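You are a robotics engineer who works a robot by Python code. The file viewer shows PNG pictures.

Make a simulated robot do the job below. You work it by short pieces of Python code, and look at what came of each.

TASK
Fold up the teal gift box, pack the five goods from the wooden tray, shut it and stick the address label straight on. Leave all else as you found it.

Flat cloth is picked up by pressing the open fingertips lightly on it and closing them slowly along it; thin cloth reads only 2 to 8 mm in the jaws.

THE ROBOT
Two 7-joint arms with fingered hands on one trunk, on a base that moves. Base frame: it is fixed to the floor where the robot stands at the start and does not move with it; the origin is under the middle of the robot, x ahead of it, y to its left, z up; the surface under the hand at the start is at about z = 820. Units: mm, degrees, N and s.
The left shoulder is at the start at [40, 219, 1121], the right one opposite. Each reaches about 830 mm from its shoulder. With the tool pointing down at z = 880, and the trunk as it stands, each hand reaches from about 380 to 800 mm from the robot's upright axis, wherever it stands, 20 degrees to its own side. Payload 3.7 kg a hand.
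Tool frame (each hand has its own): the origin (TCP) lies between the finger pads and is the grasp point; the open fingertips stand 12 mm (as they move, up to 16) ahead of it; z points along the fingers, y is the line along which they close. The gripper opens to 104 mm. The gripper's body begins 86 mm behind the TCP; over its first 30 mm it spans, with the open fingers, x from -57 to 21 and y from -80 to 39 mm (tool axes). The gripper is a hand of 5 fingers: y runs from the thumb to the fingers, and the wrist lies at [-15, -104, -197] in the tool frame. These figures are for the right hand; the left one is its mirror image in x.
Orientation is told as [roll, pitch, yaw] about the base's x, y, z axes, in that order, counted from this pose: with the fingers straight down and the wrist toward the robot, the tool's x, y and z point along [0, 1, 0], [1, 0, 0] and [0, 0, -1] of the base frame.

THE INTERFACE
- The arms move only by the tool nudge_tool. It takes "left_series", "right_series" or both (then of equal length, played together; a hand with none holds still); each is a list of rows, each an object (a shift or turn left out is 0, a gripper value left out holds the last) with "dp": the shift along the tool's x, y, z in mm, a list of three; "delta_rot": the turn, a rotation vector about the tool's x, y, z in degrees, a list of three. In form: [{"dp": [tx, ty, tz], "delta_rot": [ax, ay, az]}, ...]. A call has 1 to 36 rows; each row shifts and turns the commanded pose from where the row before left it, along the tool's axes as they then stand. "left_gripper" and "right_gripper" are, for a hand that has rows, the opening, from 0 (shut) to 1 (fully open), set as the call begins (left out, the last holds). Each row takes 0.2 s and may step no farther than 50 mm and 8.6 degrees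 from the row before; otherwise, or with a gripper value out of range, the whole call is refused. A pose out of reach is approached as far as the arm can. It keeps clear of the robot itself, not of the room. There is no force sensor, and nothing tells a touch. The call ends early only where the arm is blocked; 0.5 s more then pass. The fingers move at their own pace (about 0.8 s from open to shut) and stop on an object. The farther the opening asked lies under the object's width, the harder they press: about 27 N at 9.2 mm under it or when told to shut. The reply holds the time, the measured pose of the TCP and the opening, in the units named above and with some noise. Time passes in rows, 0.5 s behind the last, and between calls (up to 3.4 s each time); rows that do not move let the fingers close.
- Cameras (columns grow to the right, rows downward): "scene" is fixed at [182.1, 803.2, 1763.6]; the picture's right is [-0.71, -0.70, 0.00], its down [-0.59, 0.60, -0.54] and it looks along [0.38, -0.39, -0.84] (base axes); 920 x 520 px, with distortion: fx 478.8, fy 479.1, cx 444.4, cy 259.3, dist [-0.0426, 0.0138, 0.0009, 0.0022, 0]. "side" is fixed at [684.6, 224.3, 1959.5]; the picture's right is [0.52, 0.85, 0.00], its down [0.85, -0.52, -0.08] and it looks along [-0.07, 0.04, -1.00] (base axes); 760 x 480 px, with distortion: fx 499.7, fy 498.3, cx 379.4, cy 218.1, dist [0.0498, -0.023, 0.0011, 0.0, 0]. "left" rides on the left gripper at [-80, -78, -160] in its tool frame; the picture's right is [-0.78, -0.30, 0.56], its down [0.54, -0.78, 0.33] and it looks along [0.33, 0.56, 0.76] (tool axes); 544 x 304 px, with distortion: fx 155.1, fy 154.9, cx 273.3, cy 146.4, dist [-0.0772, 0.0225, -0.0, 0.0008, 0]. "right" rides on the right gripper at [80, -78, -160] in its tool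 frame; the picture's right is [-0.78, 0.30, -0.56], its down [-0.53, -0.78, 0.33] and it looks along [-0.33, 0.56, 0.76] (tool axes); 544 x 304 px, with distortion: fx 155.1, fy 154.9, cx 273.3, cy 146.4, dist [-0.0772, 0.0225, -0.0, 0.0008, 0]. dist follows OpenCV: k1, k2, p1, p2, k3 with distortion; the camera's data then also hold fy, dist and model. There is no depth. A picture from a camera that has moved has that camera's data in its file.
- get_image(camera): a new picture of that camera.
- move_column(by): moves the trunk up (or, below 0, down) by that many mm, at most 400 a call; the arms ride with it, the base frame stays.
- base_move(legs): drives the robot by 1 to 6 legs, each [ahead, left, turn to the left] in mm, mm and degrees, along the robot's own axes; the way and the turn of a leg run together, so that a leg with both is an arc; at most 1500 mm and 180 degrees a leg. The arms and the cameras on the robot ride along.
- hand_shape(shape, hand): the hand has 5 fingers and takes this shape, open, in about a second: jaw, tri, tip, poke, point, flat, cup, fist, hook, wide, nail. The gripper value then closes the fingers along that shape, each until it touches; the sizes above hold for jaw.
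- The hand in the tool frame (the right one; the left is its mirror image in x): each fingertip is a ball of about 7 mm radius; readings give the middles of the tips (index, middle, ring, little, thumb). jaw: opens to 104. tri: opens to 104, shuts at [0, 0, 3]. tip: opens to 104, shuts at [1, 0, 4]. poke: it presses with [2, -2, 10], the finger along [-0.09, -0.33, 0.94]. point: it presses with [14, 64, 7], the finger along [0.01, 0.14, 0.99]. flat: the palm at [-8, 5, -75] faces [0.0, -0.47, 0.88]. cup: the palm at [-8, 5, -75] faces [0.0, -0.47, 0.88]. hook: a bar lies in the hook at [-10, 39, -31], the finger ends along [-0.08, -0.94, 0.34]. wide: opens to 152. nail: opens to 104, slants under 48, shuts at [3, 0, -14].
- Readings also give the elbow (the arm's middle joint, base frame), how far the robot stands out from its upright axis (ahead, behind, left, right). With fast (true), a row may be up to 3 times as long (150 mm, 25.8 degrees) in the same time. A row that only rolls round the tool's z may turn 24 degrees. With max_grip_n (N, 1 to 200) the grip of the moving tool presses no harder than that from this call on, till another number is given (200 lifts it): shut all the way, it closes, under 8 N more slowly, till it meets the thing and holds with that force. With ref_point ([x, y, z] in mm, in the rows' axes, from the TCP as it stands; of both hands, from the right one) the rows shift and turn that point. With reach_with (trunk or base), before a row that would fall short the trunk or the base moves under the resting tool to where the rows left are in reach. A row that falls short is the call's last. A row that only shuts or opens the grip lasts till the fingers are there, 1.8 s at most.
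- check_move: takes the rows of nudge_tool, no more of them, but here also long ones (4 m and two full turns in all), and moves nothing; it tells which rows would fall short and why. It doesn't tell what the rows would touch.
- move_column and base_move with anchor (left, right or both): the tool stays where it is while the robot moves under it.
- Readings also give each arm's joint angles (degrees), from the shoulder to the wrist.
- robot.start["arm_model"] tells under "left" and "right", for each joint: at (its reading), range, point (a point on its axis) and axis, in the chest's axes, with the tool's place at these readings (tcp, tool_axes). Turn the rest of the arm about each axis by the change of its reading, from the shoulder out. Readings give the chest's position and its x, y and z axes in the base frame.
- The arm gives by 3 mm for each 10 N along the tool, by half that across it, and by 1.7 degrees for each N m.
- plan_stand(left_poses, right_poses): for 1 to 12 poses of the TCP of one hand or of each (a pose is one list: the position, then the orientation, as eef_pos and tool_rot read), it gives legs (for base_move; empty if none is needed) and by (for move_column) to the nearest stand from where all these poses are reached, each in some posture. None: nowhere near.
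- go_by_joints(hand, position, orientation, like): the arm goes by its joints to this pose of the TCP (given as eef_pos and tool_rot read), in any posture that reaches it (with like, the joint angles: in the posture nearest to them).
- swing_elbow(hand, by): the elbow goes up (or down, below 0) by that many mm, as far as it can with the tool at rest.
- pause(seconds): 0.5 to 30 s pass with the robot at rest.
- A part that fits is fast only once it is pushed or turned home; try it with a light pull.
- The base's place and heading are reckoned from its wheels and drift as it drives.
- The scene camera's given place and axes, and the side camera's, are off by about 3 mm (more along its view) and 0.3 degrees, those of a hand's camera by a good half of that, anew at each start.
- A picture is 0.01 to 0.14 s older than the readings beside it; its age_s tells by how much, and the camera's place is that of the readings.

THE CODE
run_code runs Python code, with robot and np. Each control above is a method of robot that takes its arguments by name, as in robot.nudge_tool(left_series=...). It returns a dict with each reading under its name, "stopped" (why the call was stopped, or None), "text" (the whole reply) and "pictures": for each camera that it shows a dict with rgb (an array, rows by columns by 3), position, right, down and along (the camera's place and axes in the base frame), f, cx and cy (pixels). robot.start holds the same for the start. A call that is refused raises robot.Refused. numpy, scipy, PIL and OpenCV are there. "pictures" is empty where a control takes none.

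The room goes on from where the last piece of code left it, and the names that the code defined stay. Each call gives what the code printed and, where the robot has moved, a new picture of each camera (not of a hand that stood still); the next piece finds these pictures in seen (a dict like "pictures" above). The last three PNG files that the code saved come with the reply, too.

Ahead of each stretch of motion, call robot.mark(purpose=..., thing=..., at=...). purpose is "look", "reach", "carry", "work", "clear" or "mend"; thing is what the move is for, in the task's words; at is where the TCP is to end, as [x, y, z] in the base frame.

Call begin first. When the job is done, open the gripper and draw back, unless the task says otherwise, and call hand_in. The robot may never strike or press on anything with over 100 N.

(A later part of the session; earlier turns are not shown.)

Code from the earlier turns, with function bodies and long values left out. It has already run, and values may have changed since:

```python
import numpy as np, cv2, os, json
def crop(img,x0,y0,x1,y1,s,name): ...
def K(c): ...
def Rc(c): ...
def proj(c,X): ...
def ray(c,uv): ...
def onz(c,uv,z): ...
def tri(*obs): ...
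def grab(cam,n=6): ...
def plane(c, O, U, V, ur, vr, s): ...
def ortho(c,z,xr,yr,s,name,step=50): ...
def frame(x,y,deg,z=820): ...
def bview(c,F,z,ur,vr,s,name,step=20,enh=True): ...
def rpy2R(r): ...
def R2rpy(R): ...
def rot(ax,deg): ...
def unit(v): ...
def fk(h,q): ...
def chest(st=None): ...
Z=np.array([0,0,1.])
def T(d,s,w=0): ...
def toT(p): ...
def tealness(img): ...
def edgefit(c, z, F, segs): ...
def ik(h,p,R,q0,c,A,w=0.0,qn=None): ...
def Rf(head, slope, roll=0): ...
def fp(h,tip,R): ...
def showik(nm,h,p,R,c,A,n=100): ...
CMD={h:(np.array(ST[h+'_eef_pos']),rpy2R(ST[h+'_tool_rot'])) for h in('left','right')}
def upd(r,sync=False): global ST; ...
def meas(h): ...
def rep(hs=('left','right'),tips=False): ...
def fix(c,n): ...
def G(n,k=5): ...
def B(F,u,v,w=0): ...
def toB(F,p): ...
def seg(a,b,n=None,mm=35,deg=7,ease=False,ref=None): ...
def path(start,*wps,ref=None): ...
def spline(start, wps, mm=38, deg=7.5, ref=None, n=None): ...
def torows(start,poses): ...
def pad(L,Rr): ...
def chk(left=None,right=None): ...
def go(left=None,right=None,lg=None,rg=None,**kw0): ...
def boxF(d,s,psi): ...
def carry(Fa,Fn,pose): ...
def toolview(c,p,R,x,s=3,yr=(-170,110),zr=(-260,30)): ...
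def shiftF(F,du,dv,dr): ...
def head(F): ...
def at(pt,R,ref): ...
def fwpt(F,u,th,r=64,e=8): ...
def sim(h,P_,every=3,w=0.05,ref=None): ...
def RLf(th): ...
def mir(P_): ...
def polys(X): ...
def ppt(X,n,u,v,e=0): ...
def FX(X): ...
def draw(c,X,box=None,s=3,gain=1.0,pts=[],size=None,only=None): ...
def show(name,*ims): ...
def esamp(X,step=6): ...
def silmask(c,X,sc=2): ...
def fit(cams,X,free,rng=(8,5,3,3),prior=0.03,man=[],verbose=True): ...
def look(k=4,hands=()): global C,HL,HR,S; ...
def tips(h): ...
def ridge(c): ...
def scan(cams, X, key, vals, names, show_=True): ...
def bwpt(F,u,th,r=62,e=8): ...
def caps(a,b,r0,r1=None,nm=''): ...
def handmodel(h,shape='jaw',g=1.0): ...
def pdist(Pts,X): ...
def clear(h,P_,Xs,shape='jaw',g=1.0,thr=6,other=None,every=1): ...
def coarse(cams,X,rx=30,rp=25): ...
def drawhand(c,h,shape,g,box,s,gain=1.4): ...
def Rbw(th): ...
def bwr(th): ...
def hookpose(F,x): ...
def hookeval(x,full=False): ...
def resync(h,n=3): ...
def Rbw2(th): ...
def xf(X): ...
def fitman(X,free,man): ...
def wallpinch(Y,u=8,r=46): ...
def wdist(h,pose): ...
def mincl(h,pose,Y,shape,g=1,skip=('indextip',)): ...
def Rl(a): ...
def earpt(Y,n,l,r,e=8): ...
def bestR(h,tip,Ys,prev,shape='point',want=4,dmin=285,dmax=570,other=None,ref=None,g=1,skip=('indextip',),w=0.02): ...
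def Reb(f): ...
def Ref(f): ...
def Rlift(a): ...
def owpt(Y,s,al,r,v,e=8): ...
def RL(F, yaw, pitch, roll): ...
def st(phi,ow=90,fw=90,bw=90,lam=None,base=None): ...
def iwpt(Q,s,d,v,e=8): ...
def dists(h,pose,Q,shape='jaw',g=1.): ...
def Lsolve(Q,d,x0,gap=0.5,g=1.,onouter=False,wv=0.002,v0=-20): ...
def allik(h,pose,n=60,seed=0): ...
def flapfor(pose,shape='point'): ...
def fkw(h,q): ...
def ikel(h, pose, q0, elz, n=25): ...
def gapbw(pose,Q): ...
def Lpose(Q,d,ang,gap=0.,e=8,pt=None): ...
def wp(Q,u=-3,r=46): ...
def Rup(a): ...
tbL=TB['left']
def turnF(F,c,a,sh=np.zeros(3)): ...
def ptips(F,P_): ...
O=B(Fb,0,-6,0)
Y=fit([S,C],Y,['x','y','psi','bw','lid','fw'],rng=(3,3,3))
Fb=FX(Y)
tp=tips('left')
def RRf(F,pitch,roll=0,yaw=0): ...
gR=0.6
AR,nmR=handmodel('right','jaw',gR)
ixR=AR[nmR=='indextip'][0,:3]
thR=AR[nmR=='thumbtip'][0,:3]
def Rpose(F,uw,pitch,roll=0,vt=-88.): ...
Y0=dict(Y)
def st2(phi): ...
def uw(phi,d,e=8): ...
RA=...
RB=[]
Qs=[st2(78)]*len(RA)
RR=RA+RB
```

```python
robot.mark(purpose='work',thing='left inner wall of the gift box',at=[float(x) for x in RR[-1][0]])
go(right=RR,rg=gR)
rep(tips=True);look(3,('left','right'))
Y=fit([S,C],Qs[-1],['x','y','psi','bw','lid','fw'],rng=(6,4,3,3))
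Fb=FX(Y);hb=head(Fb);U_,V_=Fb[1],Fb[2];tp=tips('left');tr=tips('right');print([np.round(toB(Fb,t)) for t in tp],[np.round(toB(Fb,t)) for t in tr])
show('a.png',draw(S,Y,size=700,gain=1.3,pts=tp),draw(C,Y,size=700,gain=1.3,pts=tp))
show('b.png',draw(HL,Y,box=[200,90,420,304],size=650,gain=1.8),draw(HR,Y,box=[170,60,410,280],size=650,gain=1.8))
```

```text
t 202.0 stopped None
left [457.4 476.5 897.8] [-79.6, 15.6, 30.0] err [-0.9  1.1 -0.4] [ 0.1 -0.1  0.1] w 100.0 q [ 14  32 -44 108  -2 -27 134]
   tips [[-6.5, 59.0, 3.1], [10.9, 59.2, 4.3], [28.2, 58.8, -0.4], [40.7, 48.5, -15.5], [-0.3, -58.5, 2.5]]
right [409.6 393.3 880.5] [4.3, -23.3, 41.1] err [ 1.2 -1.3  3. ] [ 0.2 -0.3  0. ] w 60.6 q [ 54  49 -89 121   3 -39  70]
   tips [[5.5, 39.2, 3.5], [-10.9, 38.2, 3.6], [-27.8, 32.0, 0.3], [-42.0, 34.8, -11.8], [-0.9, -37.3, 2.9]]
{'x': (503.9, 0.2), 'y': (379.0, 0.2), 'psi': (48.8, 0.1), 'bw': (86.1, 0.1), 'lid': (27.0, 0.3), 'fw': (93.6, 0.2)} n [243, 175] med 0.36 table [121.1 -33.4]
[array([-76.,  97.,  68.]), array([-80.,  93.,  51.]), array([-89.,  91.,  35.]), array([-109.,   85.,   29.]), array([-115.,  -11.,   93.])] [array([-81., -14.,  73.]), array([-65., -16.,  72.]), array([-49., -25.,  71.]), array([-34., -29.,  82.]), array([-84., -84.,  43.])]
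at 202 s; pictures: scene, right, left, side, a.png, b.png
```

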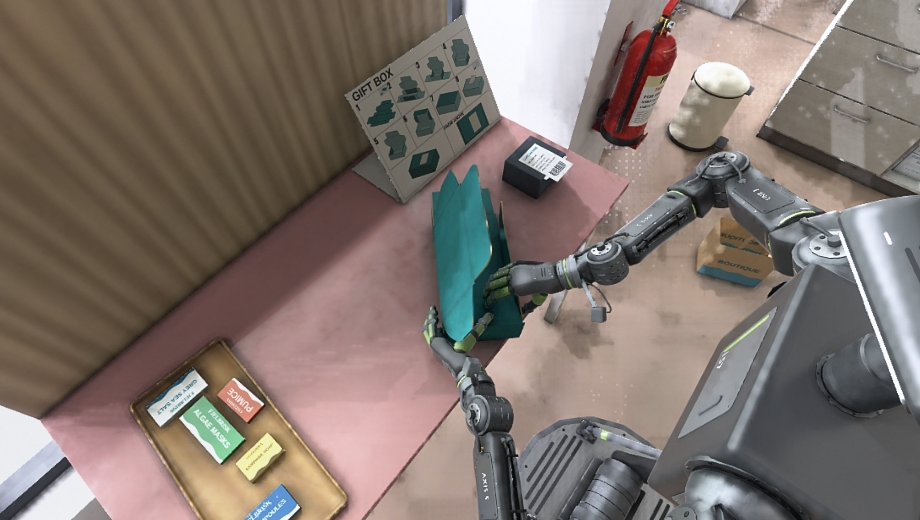

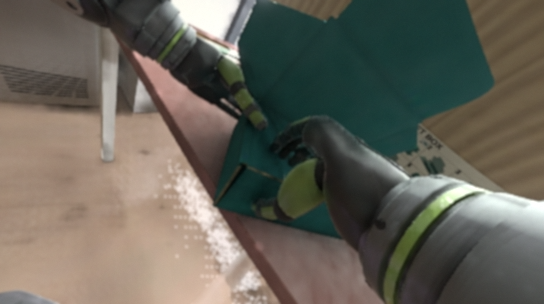

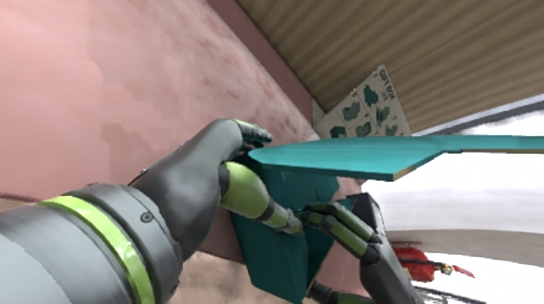

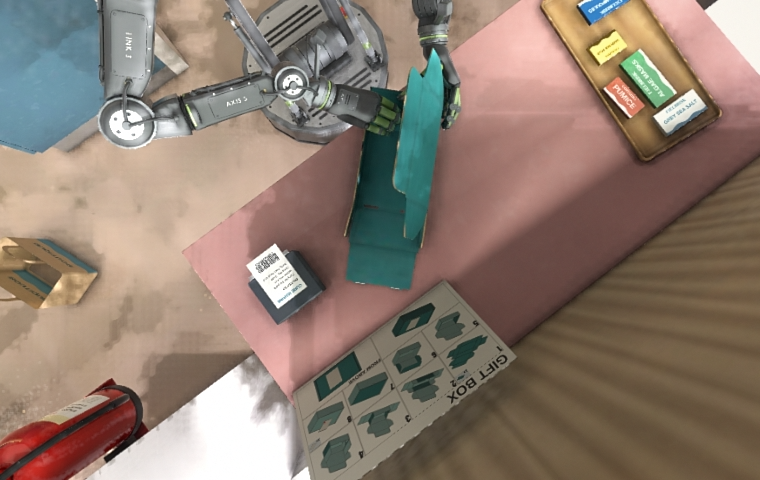

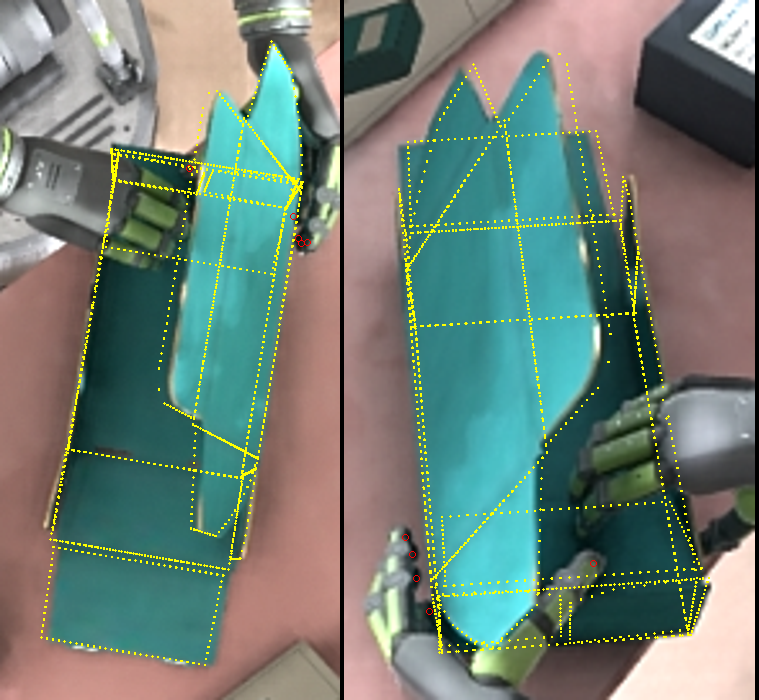

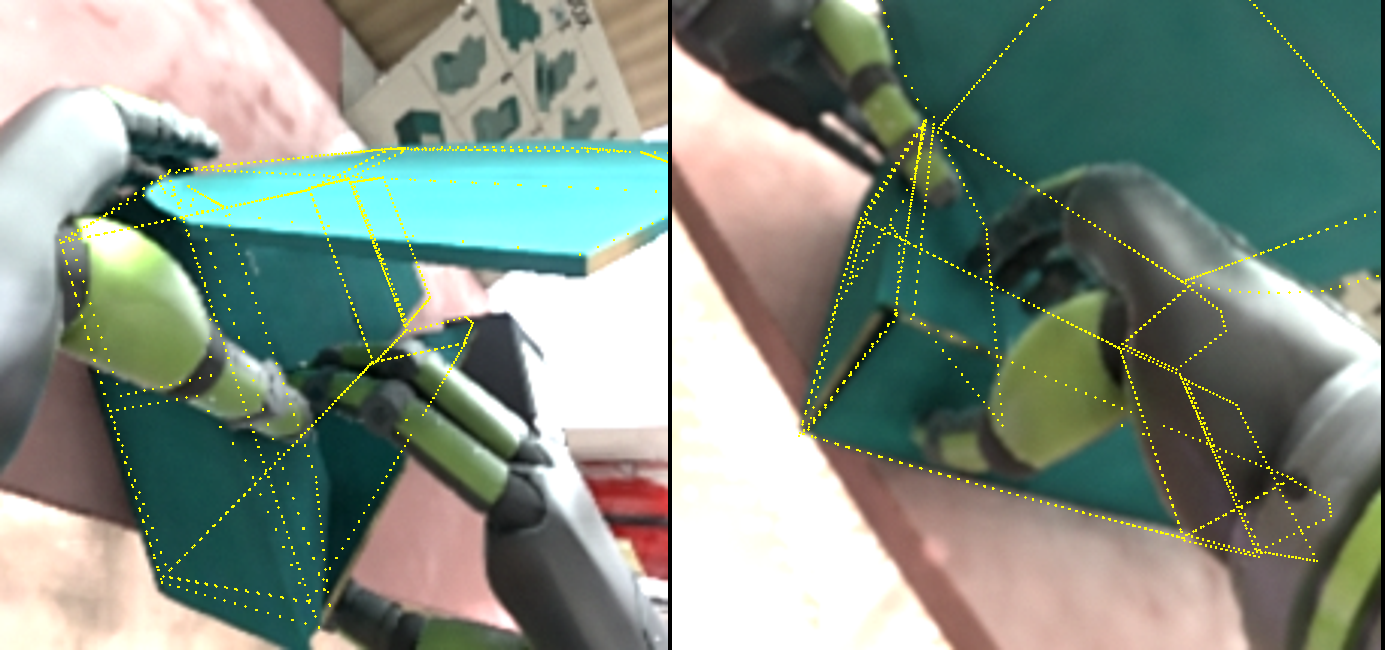

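```python
Y.update(owL=85,sfL=25,lid=24,bw=86,fw=90,brL=65,iwL=65)
Y=fit([S,C],Y,['x','y','psi','bw','lid','fw','owL','sfL'],rng=(4,3,3,3))
Fb=FX(Y);hb=head(Fb);U_,V_=Fb[1],Fb[2];tp=tips('left');tr=tips('right');print([np.round(toB(Fb,t)) for t in tp],[np.round(toB(Fb,t)) for t in tr])
for ph_ in(115,120,125,130,135):print(ph_,np.round(pdist(np.array(tr[:2]),{**Y,'brL':ph_/2,'iwL':ph_/2})['iwL']-7,1))
show('a.png',draw(S,Y,size=700,gain=1.3,pts=tp),draw(C,Y,size=700,gain=1.3,pts=tp))
show('b.png',draw(HL,Y,box=[200,90,420,304],size=650,gain=1.8),draw(HR,Y,box=[170,60,410,280],size=650,gain=1.8))
crop(np.clip(HR['rgb']*2.2,0,255).astype(np.uint8),200,110,310,220,7,'c.png')
```

```text
{'x': (506.0, 0.1), 'y': (381.7, 0.1), 'psi': (49.4, 0.0), 'bw': (88.3, 0.1), 'lid': (22.4, 0.2), 'fw': (91.1, 0.1), 'owL': (87.3, 0.3), 'sfL': (7.3, 0.8)} n [240, 357] med 0.36 table [123.5 -31. ]
[array([-75.,  94.,  68.]), array([-79.,  90.,  51.]), array([-88.,  89.,  35.]), array([-108.,   82.,   29.]), array([-115.,  -14.,   93.])] [array([-81., -16.,  73.]), array([-65., -19.,  72.]), array([-49., -28.,  71.]), array([-34., -32.,  82.]), array([-85., -87.,  43.])]
115 [-4.1  0.5]
120 [-0.2  5.8]
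125 [ 3.7 11. ]
130 [ 7.5 15.9]
135 [11.1 20.7]
at 202 s; pictures: a.png, b.png, c.png
```

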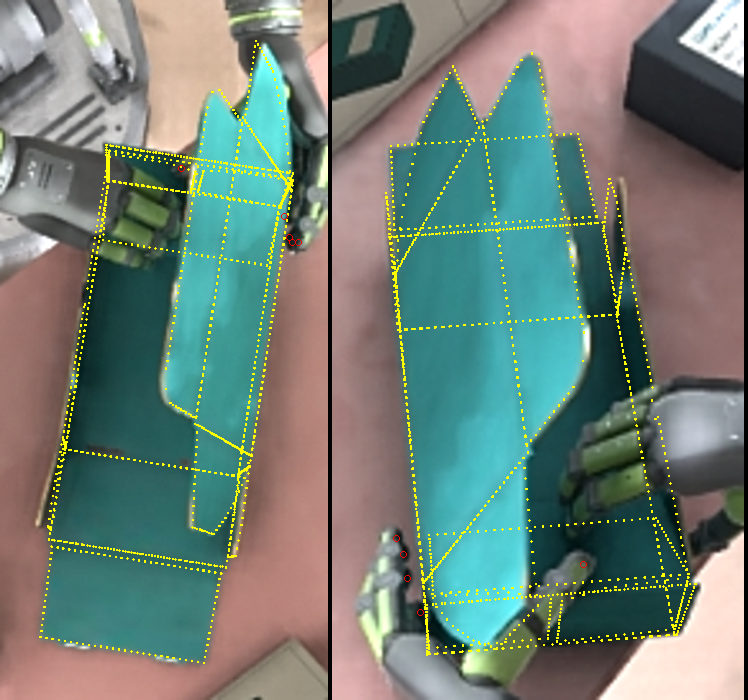

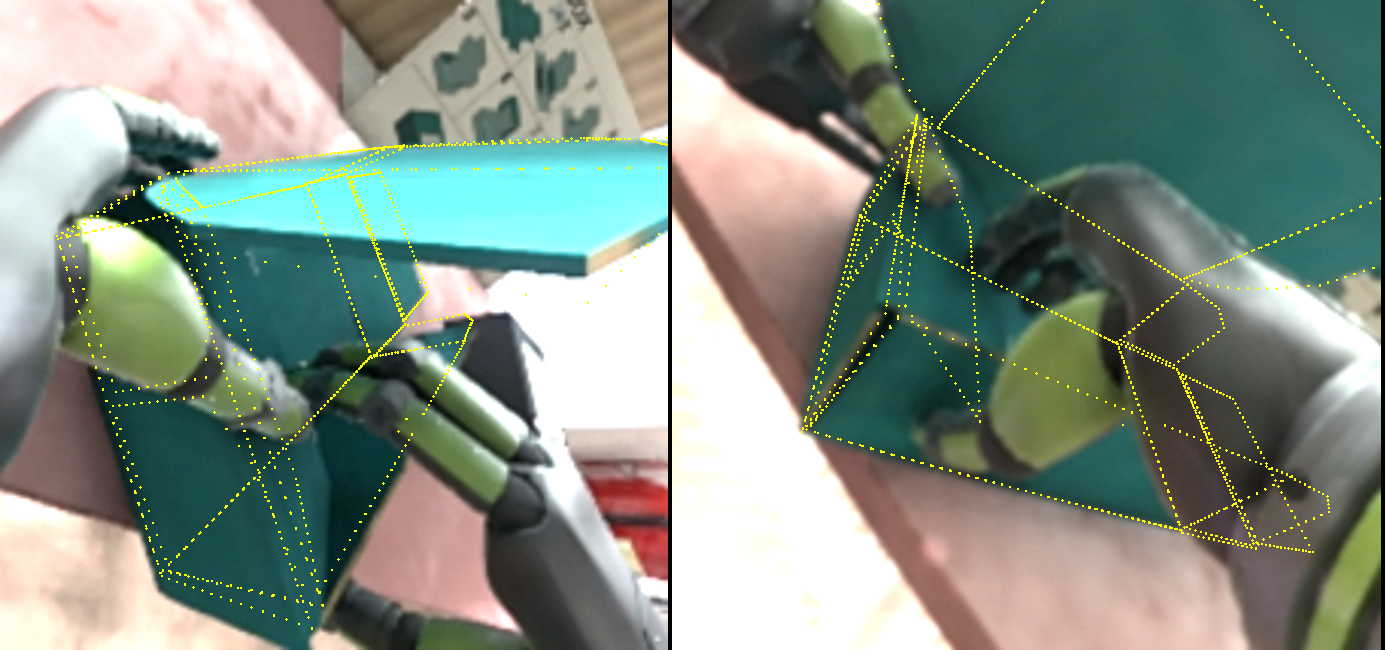

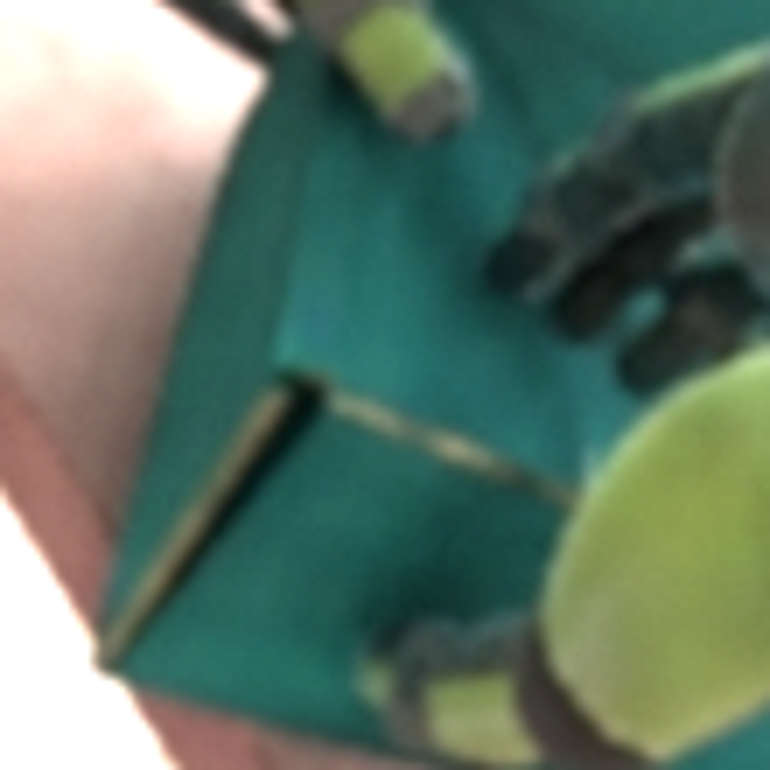

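```python
Y0=dict(Y)
def st2(phi,ow=90): return {**Y0,'brL':phi/2,'iwL':phi/2,'owL':ow,'fw':89,'bw':88.5,'feL':89,'beL':89}
def LP(uw_,ang,gap=1.5): return Lpose(st2(120),0,ang,gap=gap,pt=uw_)
LA=spline(CMD['left'],[LP((-130,98),(-24,9,14),3),LP((-144,86),(-24,7,9),2),LP((-143,58),(-22,4,-4)),LP((-133,48),(-21,4,-8))],mm=15,deg=6,ref=tbL)
for P_ in LA:ptips(Fb,P_)
clear('left',LA,st2(120,87),'jaw',1,thr=4,other=([meas('right')],'jaw',gR))
gR=0.5;AR,nmR=handmodel('right','jaw',gR);ixR=np.array([5.7,34,3.5]);thR=np.array([-0.7,-32.5,2.9])
RB=[];Qs=[]
for phi in(126,136,146,156,165,173,180):
    t=(phi-120)/60;RB.append(Rpose(Fb,uw(phi,42-4*t),23-9*t,4+8*t,-87.5));Qs.append(st2(phi))
for p,R in RB:print(np.round(toB(Fb,p+R@ixR)),np.round(toB(Fb,p+R@thR)))
clear('right',RB,Qs,'jaw',gR,thr=5,other=([LA[-1]],'jaw',1))
sim('left',LA,every=3,w=0);sim('right',RB,every=3,w=0)
print(np.round(toB(Fb,CMD['right'][0]),1),np.round(toB(Fb,RB[0][0]),1))
```

```text
[(-84, 94, 75), (-87, 92, 59), (-94, 90, 43), (-114, 91, 33), (-128, -12, 98)]
[(-95, 92, 76), (-97, 91, 59), (-103, 90, 43), (-123, 91, 32), (-141, -15, 92)]
[(-98, 91, 74), (-99, 91, 57), (-104, 91, 41), (-123, 93, 29), (-144, -16, 81)]
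[(-98, 91, 73), (-98, 92, 56), (-103, 93, 39), (-121, 96, 27), (-144, -17, 69)]
[(-98, 89, 72), (-98, 91, 55), (-101, 94, 39), (-119, 98, 25), (-143, -18, 59)]
[(-90, 89, 70), (-89, 92, 54), (-92, 96, 37), (-110, 100, 23), (-133, -18, 48)]
l 0 ringtip-bw 3; thenar-sfL 1
l 1 ringtip-bw 2
l 2 middletip-bw 3
l 3 indextip-bw 3
l 4 indextip-bw 2
l 5 indextip-bw 2; thumbtip-feL 1; thumbtip-owL -2
[-81. -26.  68.] [-76. -88.  43.]
[-85. -25.  61.] [-81. -88.  38.]
[-90. -24.  56.] [-86. -87.  34.]
[-95. -24.  51.] [-92. -88.  31.]
[-101.  -23.   48.] [-98. -87.  29.]
[-106.  -23.   46.] [-103.  -88.   29.]
[-110.  -23.   45.] [-107.  -88.   29.]
r 0 thumbtip-fw 0; indextip-iwL -4
r 1 thumbtip-fw 1; indextip-iwL -3
r 2 thumbtip-fw 1; indextip-iwL -3
r 3 thumbtip-fw 1; indextip-iwL -2
r 4 thenar-fw 0; indextip-iwL -2; index-HAND 18
r 5 thenar-fw -1; indextip-iwL -2; index-HAND 13
r 6 thenar-fw -2; indextip-feL 4; indextip-owL 5; index-brL 3; indextip-iwL -1; index-HAND 8
0 [ 13  35 -44 109  -2 -23 134] 0.0 elbow [-295.  427.  131.] pt [79. 76. 84.]
3 [  2  27 -33 102 -18  -4 129] 0.0 elbow [-346.  392.  102.] pt [67. 84. 69.]
5 [ -2  17 -25  95 -26   8 122] 0.0 elbow [-361.  343.   82.] pt [73. 77. 57.]
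0 [ 61  51 -94 117  12 -28  64] 0.0 elbow [-185. -415.  279.] pt [ 29. -16.  58.]
3 [ 64  48 -97 115  19 -28  63] 0.0 elbow [-170. -404.  284.] pt [19. -5. 44.]
6 [  67   45 -101  114   26  -28   62] 0.0 elbow [-156. -395.  291.] pt [ 9.  7. 39.]
[-82.6 -53.8  57.5] [-75.9 -58.5  57.8]
at 202 s; pictures: none, as the robot has not moved
```

```python
gR=0.6;ixR=np.array([5.5,39.2,3.5]);thR=np.array([-0.9,-37.3,2.9])
LA=spline(CMD['left'],[LP((-130,98),(-24,9,14),3),LP((-144,86),(-24,7,9),2),LP((-143,60),(-22,5,-2)),LP((-133,51),(-20,5,-5))],mm=15,deg=6,ref=tbL)
ptips(Fb,LA[-1]);clear('left',LA[-1:],st2(120,90),'jaw',1,thr=9)
RB=[];Qs=[]
for phi in(127,137,147,157,166,174,180):
    t=(phi-120)/60;RB.append(Rpose(Fb,uw(phi,42-9*t),23+1*t,4+9*t,-87.5));Qs.append(st2(phi))
for p,R in RB:print(np.round(toB(Fb,p+R@ixR)),np.round(toB(Fb,p+R@thR)))
clear('right',RB,Qs,'jaw',gR,thr=5,other=([LA[-1]],'jaw',1))
```

```text
[(-92, 89, 67), (-91, 91, 51), (-95, 94, 34), (-113, 98, 21), (-133, -20, 51)]
l 0 indextip-bw 2; thumbtip-feL 1; thumbtip-owL 0; indextip-iwL 7
[-82. -17.  67.] [-78. -88.  37.]
[-86. -17.  62.] [-83. -88.  32.]
[-91. -17.  57.] [-89. -87.  27.]
[-97. -17.  54.] [-96. -88.  23.]
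[-102.  -17.   52.] [-102.  -88.   21.]
[-107.  -17.   50.] [-107.  -87.   19.]
[-110.  -17.   50.] [-111.  -88.   19.]
r 0 thumbtip-fw 1; indextip-iwL -3
r 1 thumbtip-fw 1; indextip-iwL -3
r 2 thumbtip-fw 1; indextip-iwL -3
r 3 thumbtip-fw 1; indextip-iwL -2
r 4 thenar-fw 1; indextip-iwL -2; indextip-HAND 16
r 5 thenar-fw 0; indextip-iwL -2; indextip-HAND 11
r 6 thenar-fw 0; indextip-feL 4; indextip-owL 5; index-brL 3; indextip-iwL -1; index-HAND 8
at 202 s; pictures: none, as the robot has not moved
```

```python
RB=[(p-V_*1.5*min(1,(i+1)/3)-U_*(1.5 if i==6 else 0),R) for i,(p,R) in enumerate(RB)]
LL=LA+[LA[-1]]*7;RR=[CMD['right']]*len(LA)+RB
robot.mark(purpose='work',thing='left inner wall of the gift box',at=[float(x) for x in RR[-1][0]])
r=go(LL,RR);print(r['text'][:400])
rep(tips=True);look(3,('left','right'))
Y=fit([S,C],Qs[-1],['x','y','psi','bw','lid','fw'],rng=(6,4,3,3))
Fb=FX(Y);hb=head(Fb);U_,V_=Fb[1],Fb[2];tp=tips('left');tr=tips('right');print([np.round(toB(Fb,t)) for t in tp],[np.round(toB(Fb,t)) for t in tr])
show('a.png',draw(S,Y,size=700,gain=1.3,pts=tp),draw(C,Y,size=700,gain=1.3,pts=tp))
show('b.png',draw(HL,Y,box=[200,60,420,274],size=650,gain=1.8,only=[]),draw(HR,Y,box=[190,90,370,270],size=650,gain=2,only=[]))
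```

```text
t: 204.9
left_eef_pos: [442.9, 483.2, 876.5]
left_tool_rot: [-85.2, -4.7, 28.5]
left_width: 101.7
left_shape: jaw
left_fingertips: [[-6.5, 59.0, 3.1], [10.9, 59.2, 4.3], [28.2, 58.8, -0.4], [42.5, 57.1, -18.8], [0.2, -62.6, 0.8]]
left_joint angles: [-1.6, 19.3, -27.5, 97.6, -22.5, 2.5, 122.1]
left_elbow: [-15.5, 714.6, 904.5]
right_eef_pos: [389.7, 406.5, 857.8]
right_tool_rot: [13.9, -23.5, 43.2]
t 204.9 stopped None
left [442.9 483.2 876.5] [-85.2, -4.7, 28.5] err [-0.1 -0.1 -0.1] [-0.3  0.1 -0.4] w 101.7 q [ -2  19 -28  98 -22   2 122]
   tips [[-6.5, 59.0, 3.1], [10.9, 59.2, 4.3], [28.2, 58.8, -0.4], [42.5, 57.1, -18.8], [0.2, -62.6, 0.8]]
right [389.7 406.5 857.8] [13.9, -23.5, 43.2] err [ 3.3 -3.9  1.5] [-0.1 -0.3 -0.6] w 60.4 q [ 51  49 -88 116   5 -24  70]
   tips [[3.6, 39.1, 2.2], [-10.9, 38.2, 3.6], [-27.8, 32.3, 0.6], [-42.5, 34.0, -11.7], [-0.9, -39.0, 2.5]]
{'x': (504.3, 0.2), 'y': (387.2, 0.2), 'psi': (50.5, 0.0), 'bw': (87.4, 0.1), 'lid': (20.7, 0.2), 'fw': (88.4, 0.2)} n [199, 336] med 0.27 table [122.3 -25.3]
[array([-83.,  88.,  68.]), array([-83.,  89.,  50.]), array([-88.,  92.,  33.]), array([-107.,   99.,   21.]), array([-131.,  -23.,   51.])] [array([-100.,  -21.,   52.]), array([-86., -22.,  47.]), array([-70., -29.,  44.]), array([-53., -33.,  52.]), array([-105.,  -93.,   20.])]
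at 205 s; pictures: scene, right, left, side, a.png, b.png
```

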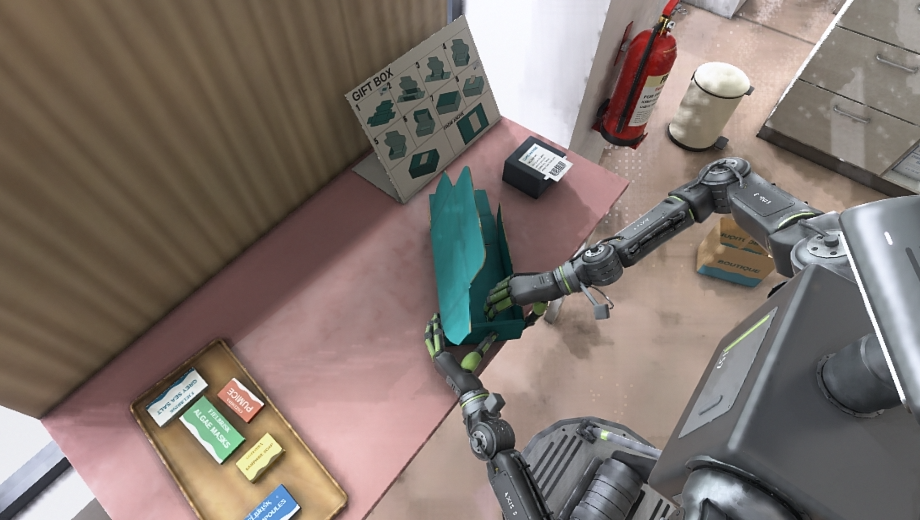

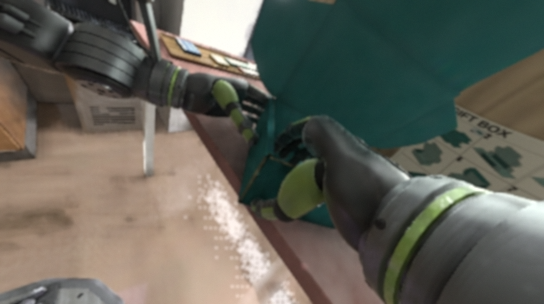

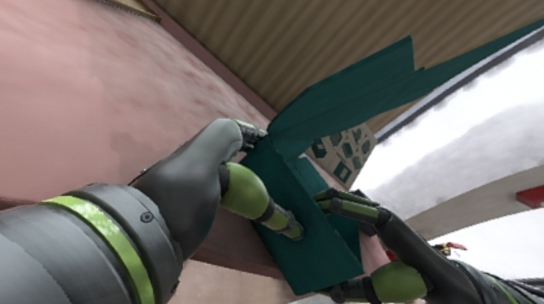

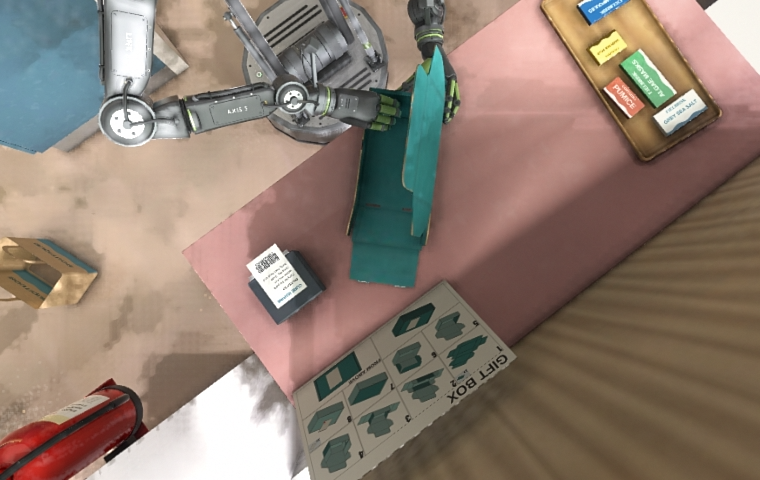

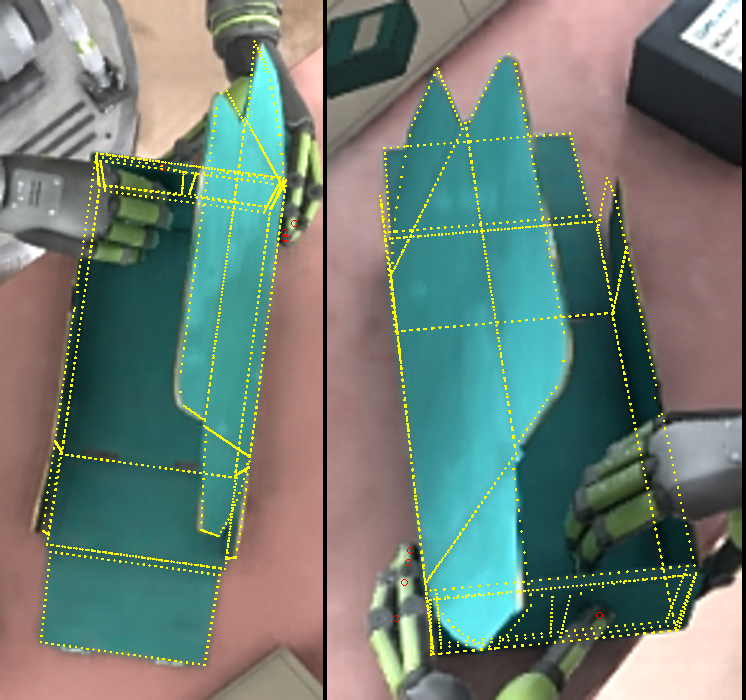

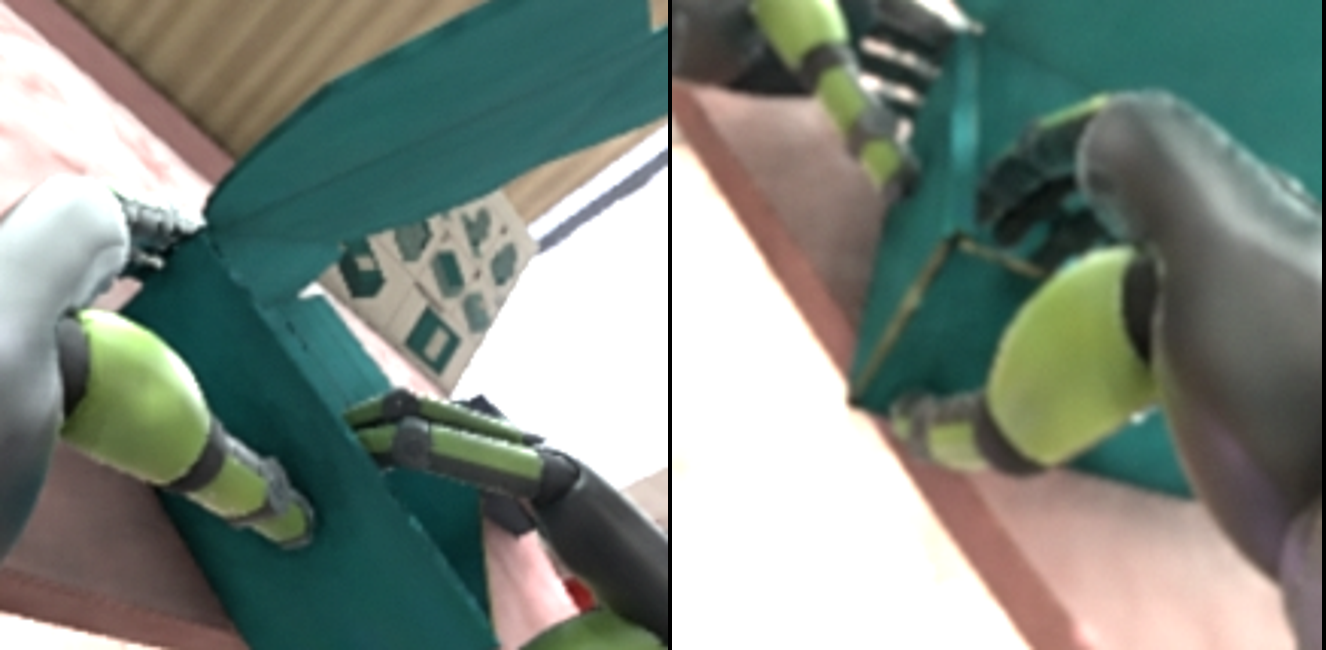

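```python
Y0=dict(Y)
gR=0.85;ixR=np.array([5.7,51.5,3.2]);thR=np.array([0,-51,2.5])
def Rix(F,u,v,w,pitch,roll,yaw=0):
    R=RRf(F,pitch,roll,yaw);return B(F,u,v,w)-R@ixR,R
a1=uw(160,40);a2=uw(160,64)
print(np.round(toB(Fb,CMD['right'][0]+CMD['right'][1]@np.array([5.5,39.2,3.5]))),a1,a2)
RA=spline(CMD['right'],[Rix(Fb,a1[0]-1,-21,a1[1],18,13),Rix(Fb,a2[0]-1,-22,a2[1],4,12)],mm=10,deg=5,ref=ixR)
RB=[Rix(Fb,u,-22,w,4,12) for u,w in((-96,24),(-102,22),(-108,21),(-113,20),(-117,20))]
Qs=[st2(160)]*len(RA)+[st2(p) for p in(167,172,177,180,180)]
for p,R in RA+RB:print(np.round(toB(Fb,p+R@ixR)),np.round(toB(Fb,p+R@thR)))
clear('right',RA+RB,Qs,'jaw',gR,thr=7)
Lp=LP((-132.5,36),(-19,5,-12));ptips(Fb,Lp);ptips(Fb,CMD['left']);clear('left',[Lp],st2(170),'jaw',1,thr=9)
sim('right',RA+RB,every=3,w=0)
```

```text
[-107.  -20.   50.] (np.float64(-97.39280678261275), np.float64(49.19034538117057)) (np.float64(-89.18432334279673), np.float64(26.63772248230873))
[-102.  -16.   53.] [-106. -111.   16.]
[-98. -21.  49.] [ -99. -119.   18.]
[-96. -23.  43.] [ -95. -123.   20.]
[-93. -23.  36.] [ -91. -125.   20.]
[-90. -22.  27.] [ -86. -124.   19.]
[-96. -22.  24.] [ -92. -124.   17.]
[-102.  -22.   22.] [ -98. -124.   15.]
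[-108.  -22.   21.] [-104. -124.   14.]
[-113.  -22.   20.] [-109. -124.   13.]
[-117.  -22.   20.] [-113. -124.   13.]
r 0 indextip-iwL -5
r 1 indextip-iwL -2
r 2 indextip-iwL -2
r 3 indextip-iwL -2
r 4 thenar-fw 2; indextip-iwL -2
r 5 thenar-fw 2; indextip-iwL -1
r 6 middletip-fl 6; thenar-fw 2; indextip-iwL -1
r 7 middletip-fl 5; thenar-fw 2; indextip-feL 7; indextip-iwL -2
r 8 middletip-fl 4; thenar-fw 2; indextip-feL 2; indextip-owL 3; index-brL 5; indextip-iwL -3; middletip-table 6
r 9 middletip-fl 4; thenar-fw 2; indextip-feL -2; indextip-owL -1; index-brL 1; indextip-iwL -7; middletip-table 6
[(-93, 89, 66), (-92, 93, 50), (-95, 98, 34), (-112, 103, 20), (-132, -17, 36)]
[(-85, 87, 67), (-85, 90, 51), (-88, 93, 34), (-106, 97, 21), (-128, -20, 51)]
l 0 indextip-bw 2; thumbtip-feL 1; thumbtip-owL -0; palm-table 3
0 [ 56  49 -93 115  12 -24  68] 0.0 elbow [-189. -410.  262.] pt [ 6.  1. 36.]
3 [  77   45 -112  112   37  -24   58] 0.0 elbow [-143. -394.  327.] pt [  7. -15.  30.]
6 [  81   41 -115  111   42  -26   57] 0.0 elbow [-126. -377.  337.] pt [ 2. -8. 20.]
9 [  78   40 -113  112   39  -28   59] 0.0 elbow [-126. -374.  327.] pt [-8.  2. 18.]
at 205 s; pictures: none, as the robot has not moved
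```

```python
RB=[Rix(Fb,u,-22,w,4,12) for u,w in((-96,24),(-102,22),(-108,21),(-113,21),(-118,20))]
robot.mark(purpose='work',thing='left inner wall of the gift box',at=[float(x) for x in RB[-1][0]])
r=go(right=RA+RB,rg=gR);print([l for l in r['text'].split('\n') if not l.startswith(('left_','right_'))])
rep(tips=True);look(3,('left','right'))
Y=fit([S,C],st2(180),['x','y','psi','bw','lid','fw'],rng=(6,4,3,3))
Fb=FX(Y);hb=head(Fb);U_,V_=Fb[1],Fb[2];tp=tips('left');tr=tips('right');print([np.round(toB(Fb,t)) for t in tp],[np.round(toB(Fb,t)) for t in tr])
show('a.png',draw(S,Y,size=700,gain=1.3,pts=tp),draw(C,Y,size=700,gain=1.3,pts=tp))
show('b.png',draw(HL,Y,box=[200,60,420,274],size=650,gain=1.8,only=[]),draw(HR,Y,box=[190,60,370,240],size=650,gain=2,only=[]))
```

```text
['t: 207.4', "right joints allow a turn about the tool's z of: [140.0, -30.0]", 'trunk travel left (down, up): [-444.0, 28.0]', 'robot x, y, heading: [-33.5, 397.4, 6.0]', 'stands out: [547.0, 313.0, 393.0, 490.0]', 'chest position: [-32.7, 397.1, 1204.4]', 'chest axes: [[0.9951, 0.0991, -0.001], [-0.0991, 0.9951, 0.0005], [0.001, -0.0004, 1.0]]']
t 207.4 stopped None
left [440.  485.2 876.3] [-85.0, -4.7, 27.8] err [-3.   1.9 -0.3] [-0.2  0.2 -1.1] w 101.1 q [ -1  20 -28  98 -22   2 123]
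   tips [[-7.4, 57.4, 2.8], [10.9, 59.2, 4.3], [28.2, 58.8, -0.4], [42.5, 57.1, -18.8], [-0.7, -64.6, -0.5]]
right [380.3 395.9 844.7] [11.3, -5.1, 47.6] err [ 9.7 -6.2  6.3] [ 0.4 -1.3 -2.1] w 89.6 q [  78   42 -112  114   36  -30   62]
   tips [[0.3, 53.9, 3.4], [-11.9, 50.9, 4.0], [-27.9, 51.1, -0.1], [-41.9, 51.0, -16.4], [0.2, -52.2, 3.3]]
{'x': (501.2, 0.1), 'y': (392.1, 0.2), 'psi': (52.2, 0.0), 'bw': (86.7, 0.1), 'lid': (21.8, 0.2), 'fw': (85.4, 0.2)} n [184, 354] med 0.27 table [119.8 -20.2]
[array([-79.,  86.,  68.]), array([-78.,  89.,  50.]), array([-83.,  93.,  33.]), array([-101.,  100.,   20.]), array([-132.,  -22.,   52.])] [array([-95., -17.,  26.]), array([-83., -21.,  23.]), array([-66., -22.,  24.]), array([-50., -25.,  37.]), array([-103., -122.,   17.])]
at 207 s; pictures: scene, right, side, a.png, b.png
```

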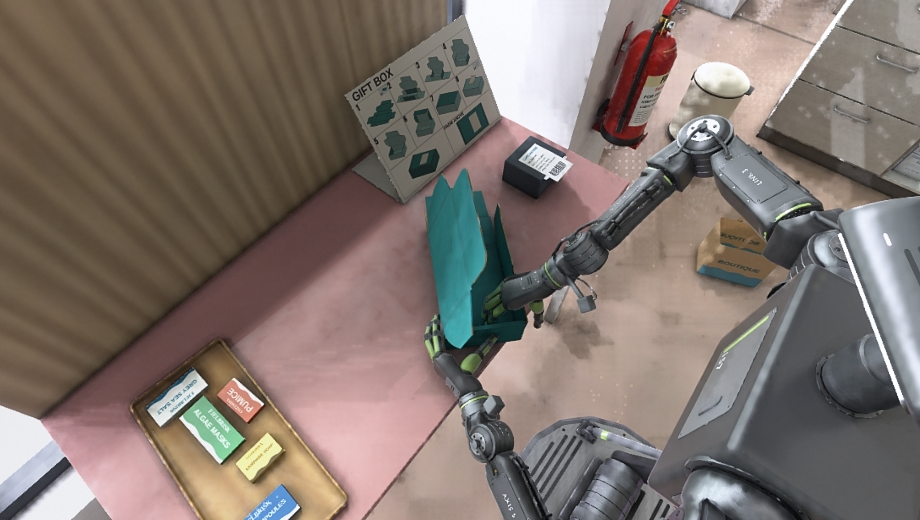

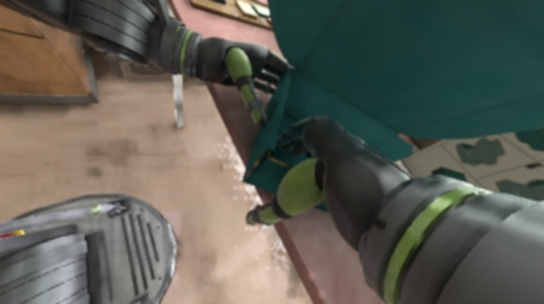

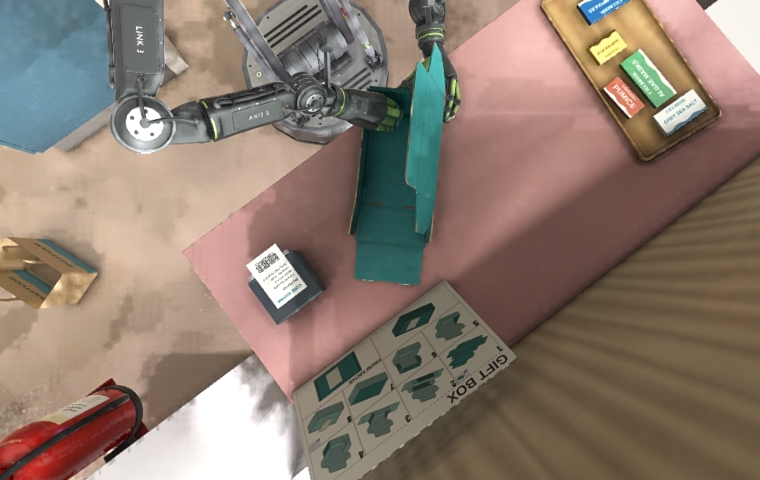

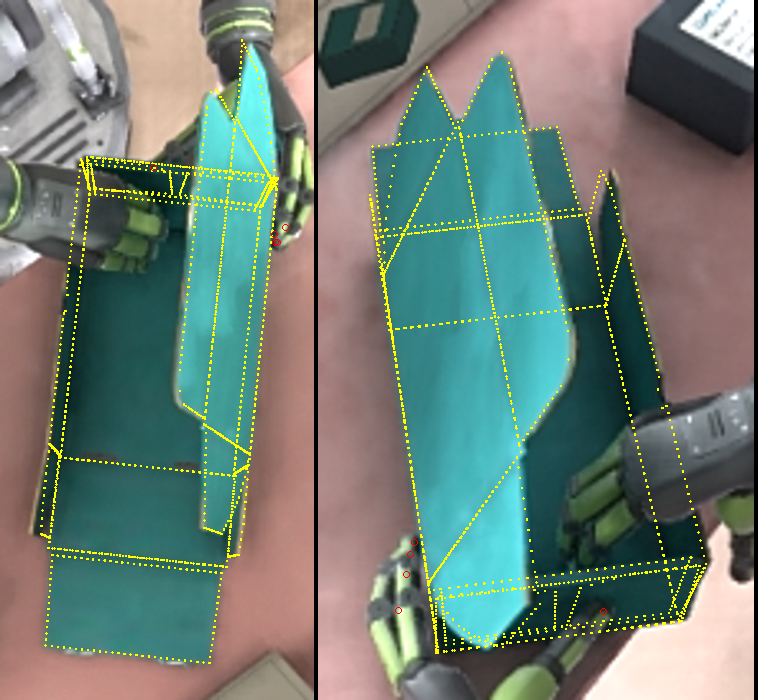

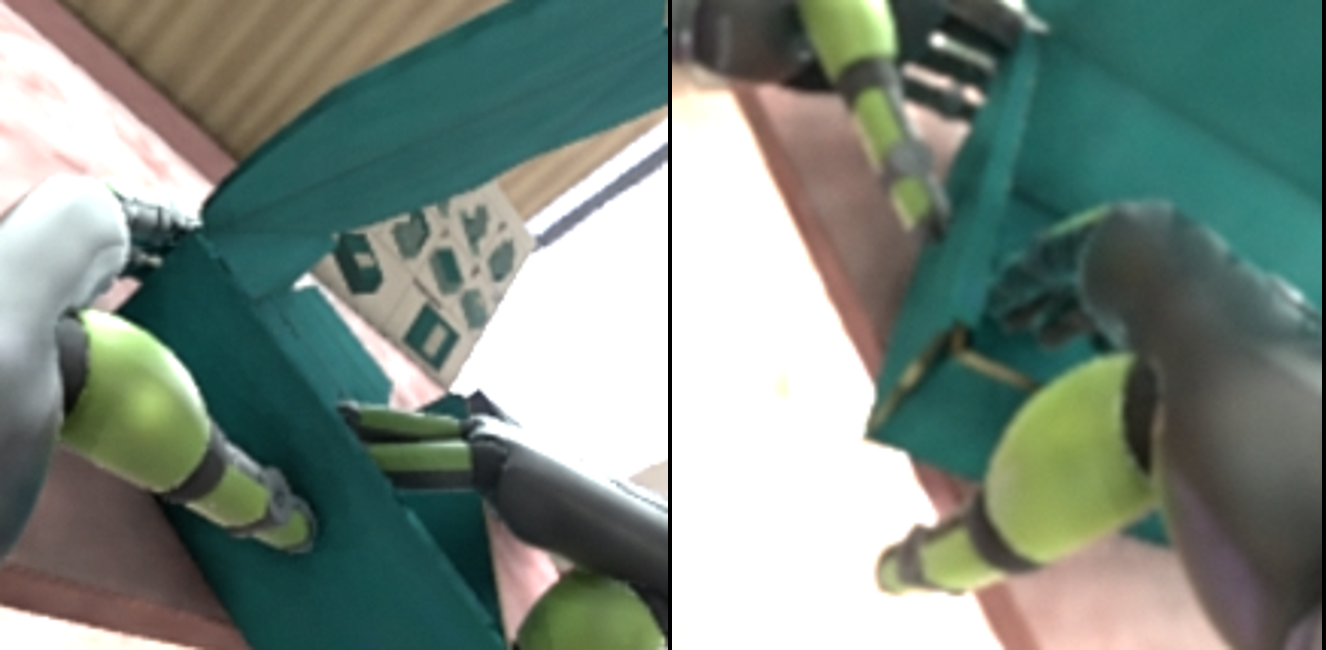

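```python
p0,R0=CMD['right']
RR=[(p0+Z*z+U_*du,R0) for z,du in((5,2),(10,3),(14,3))]
robot.mark(purpose='work',thing='left inner wall of the gift box',at=[float(x) for x in RR[-1][0]])
r=go(right=RR)
rep(tips=True);look(3,('left','right'))
Y=fit([S,C],Y,['x','y','psi','bw','lid','fw'],rng=(6,4,3,3))
Fb=FX(Y);hb=head(Fb);U_,V_=Fb[1],Fb[2];tp=tips('left');tr=tips('right');print([np.round(toB(Fb,t)) for t in tp],[np.round(toB(Fb,t)) for t in tr])
show('a.png',draw(S,Y,size=700,gain=1.3,pts=tp),draw(C,Y,size=700,gain=1.3,pts=tp))
show('b.png',draw(HL,Y,box=[200,60,420,274],size=650,gain=1.8,only=[]),draw(HR,Y,box=[190,60,370,240],size=650,gain=2,only=[]))
```

```text
t 208.5 stopped None
left [438.9 483.2 877.4] [-85.3, -4.6, 28.0] err [-4.1 -0.1  0.8] [-0.5  0.2 -1. ] w 99.4 q [ -2  20 -28  98 -22   2 122]
   tips [[-6.2, 51.4, 5.2], [10.9, 59.2, 4.3], [28.2, 58.8, -0.4], [42.5, 57.1, -18.8], [-2.2, -60.2, 1.6]]
right [378.2 396.2 851.5] [11.5, -3.6, 48.4] err [ 5.2 -4.  -0.9] [-0.6 -0.2 -1.3] w 88.2 q [  82   42 -114  114   41  -30   60]
   tips [[11.2, 47.6, 5.3], [-11.1, 51.2, 4.0], [-27.9, 51.1, -0.1], [-41.9, 51.0, -16.4], [0.2, -52.2, 3.3]]
{'x': (502.0, 0.1), 'y': (387.9, 0.1), 'psi': (53.3, 0.0), 'bw': (89.3, 0.1), 'lid': (22.0, 0.2), 'fw': (84.1, 0.1)} n [210, 283] med 0.21 table [120.1 -24.3]
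[array([-81.,  82.,  67.]), array([-79.,  91.,  51.]), array([-84.,  95.,  34.]), array([-102.,  103.,   21.]), array([-132.,  -17.,   55.])] [array([-112.,  -19.,   32.]), array([-90., -17.,  29.]), array([-73., -19.,  29.]), array([-56., -21.,  42.]), array([-109., -119.,   25.])]
at 209 s; pictures: scene, right, side, a.png, b.png
```

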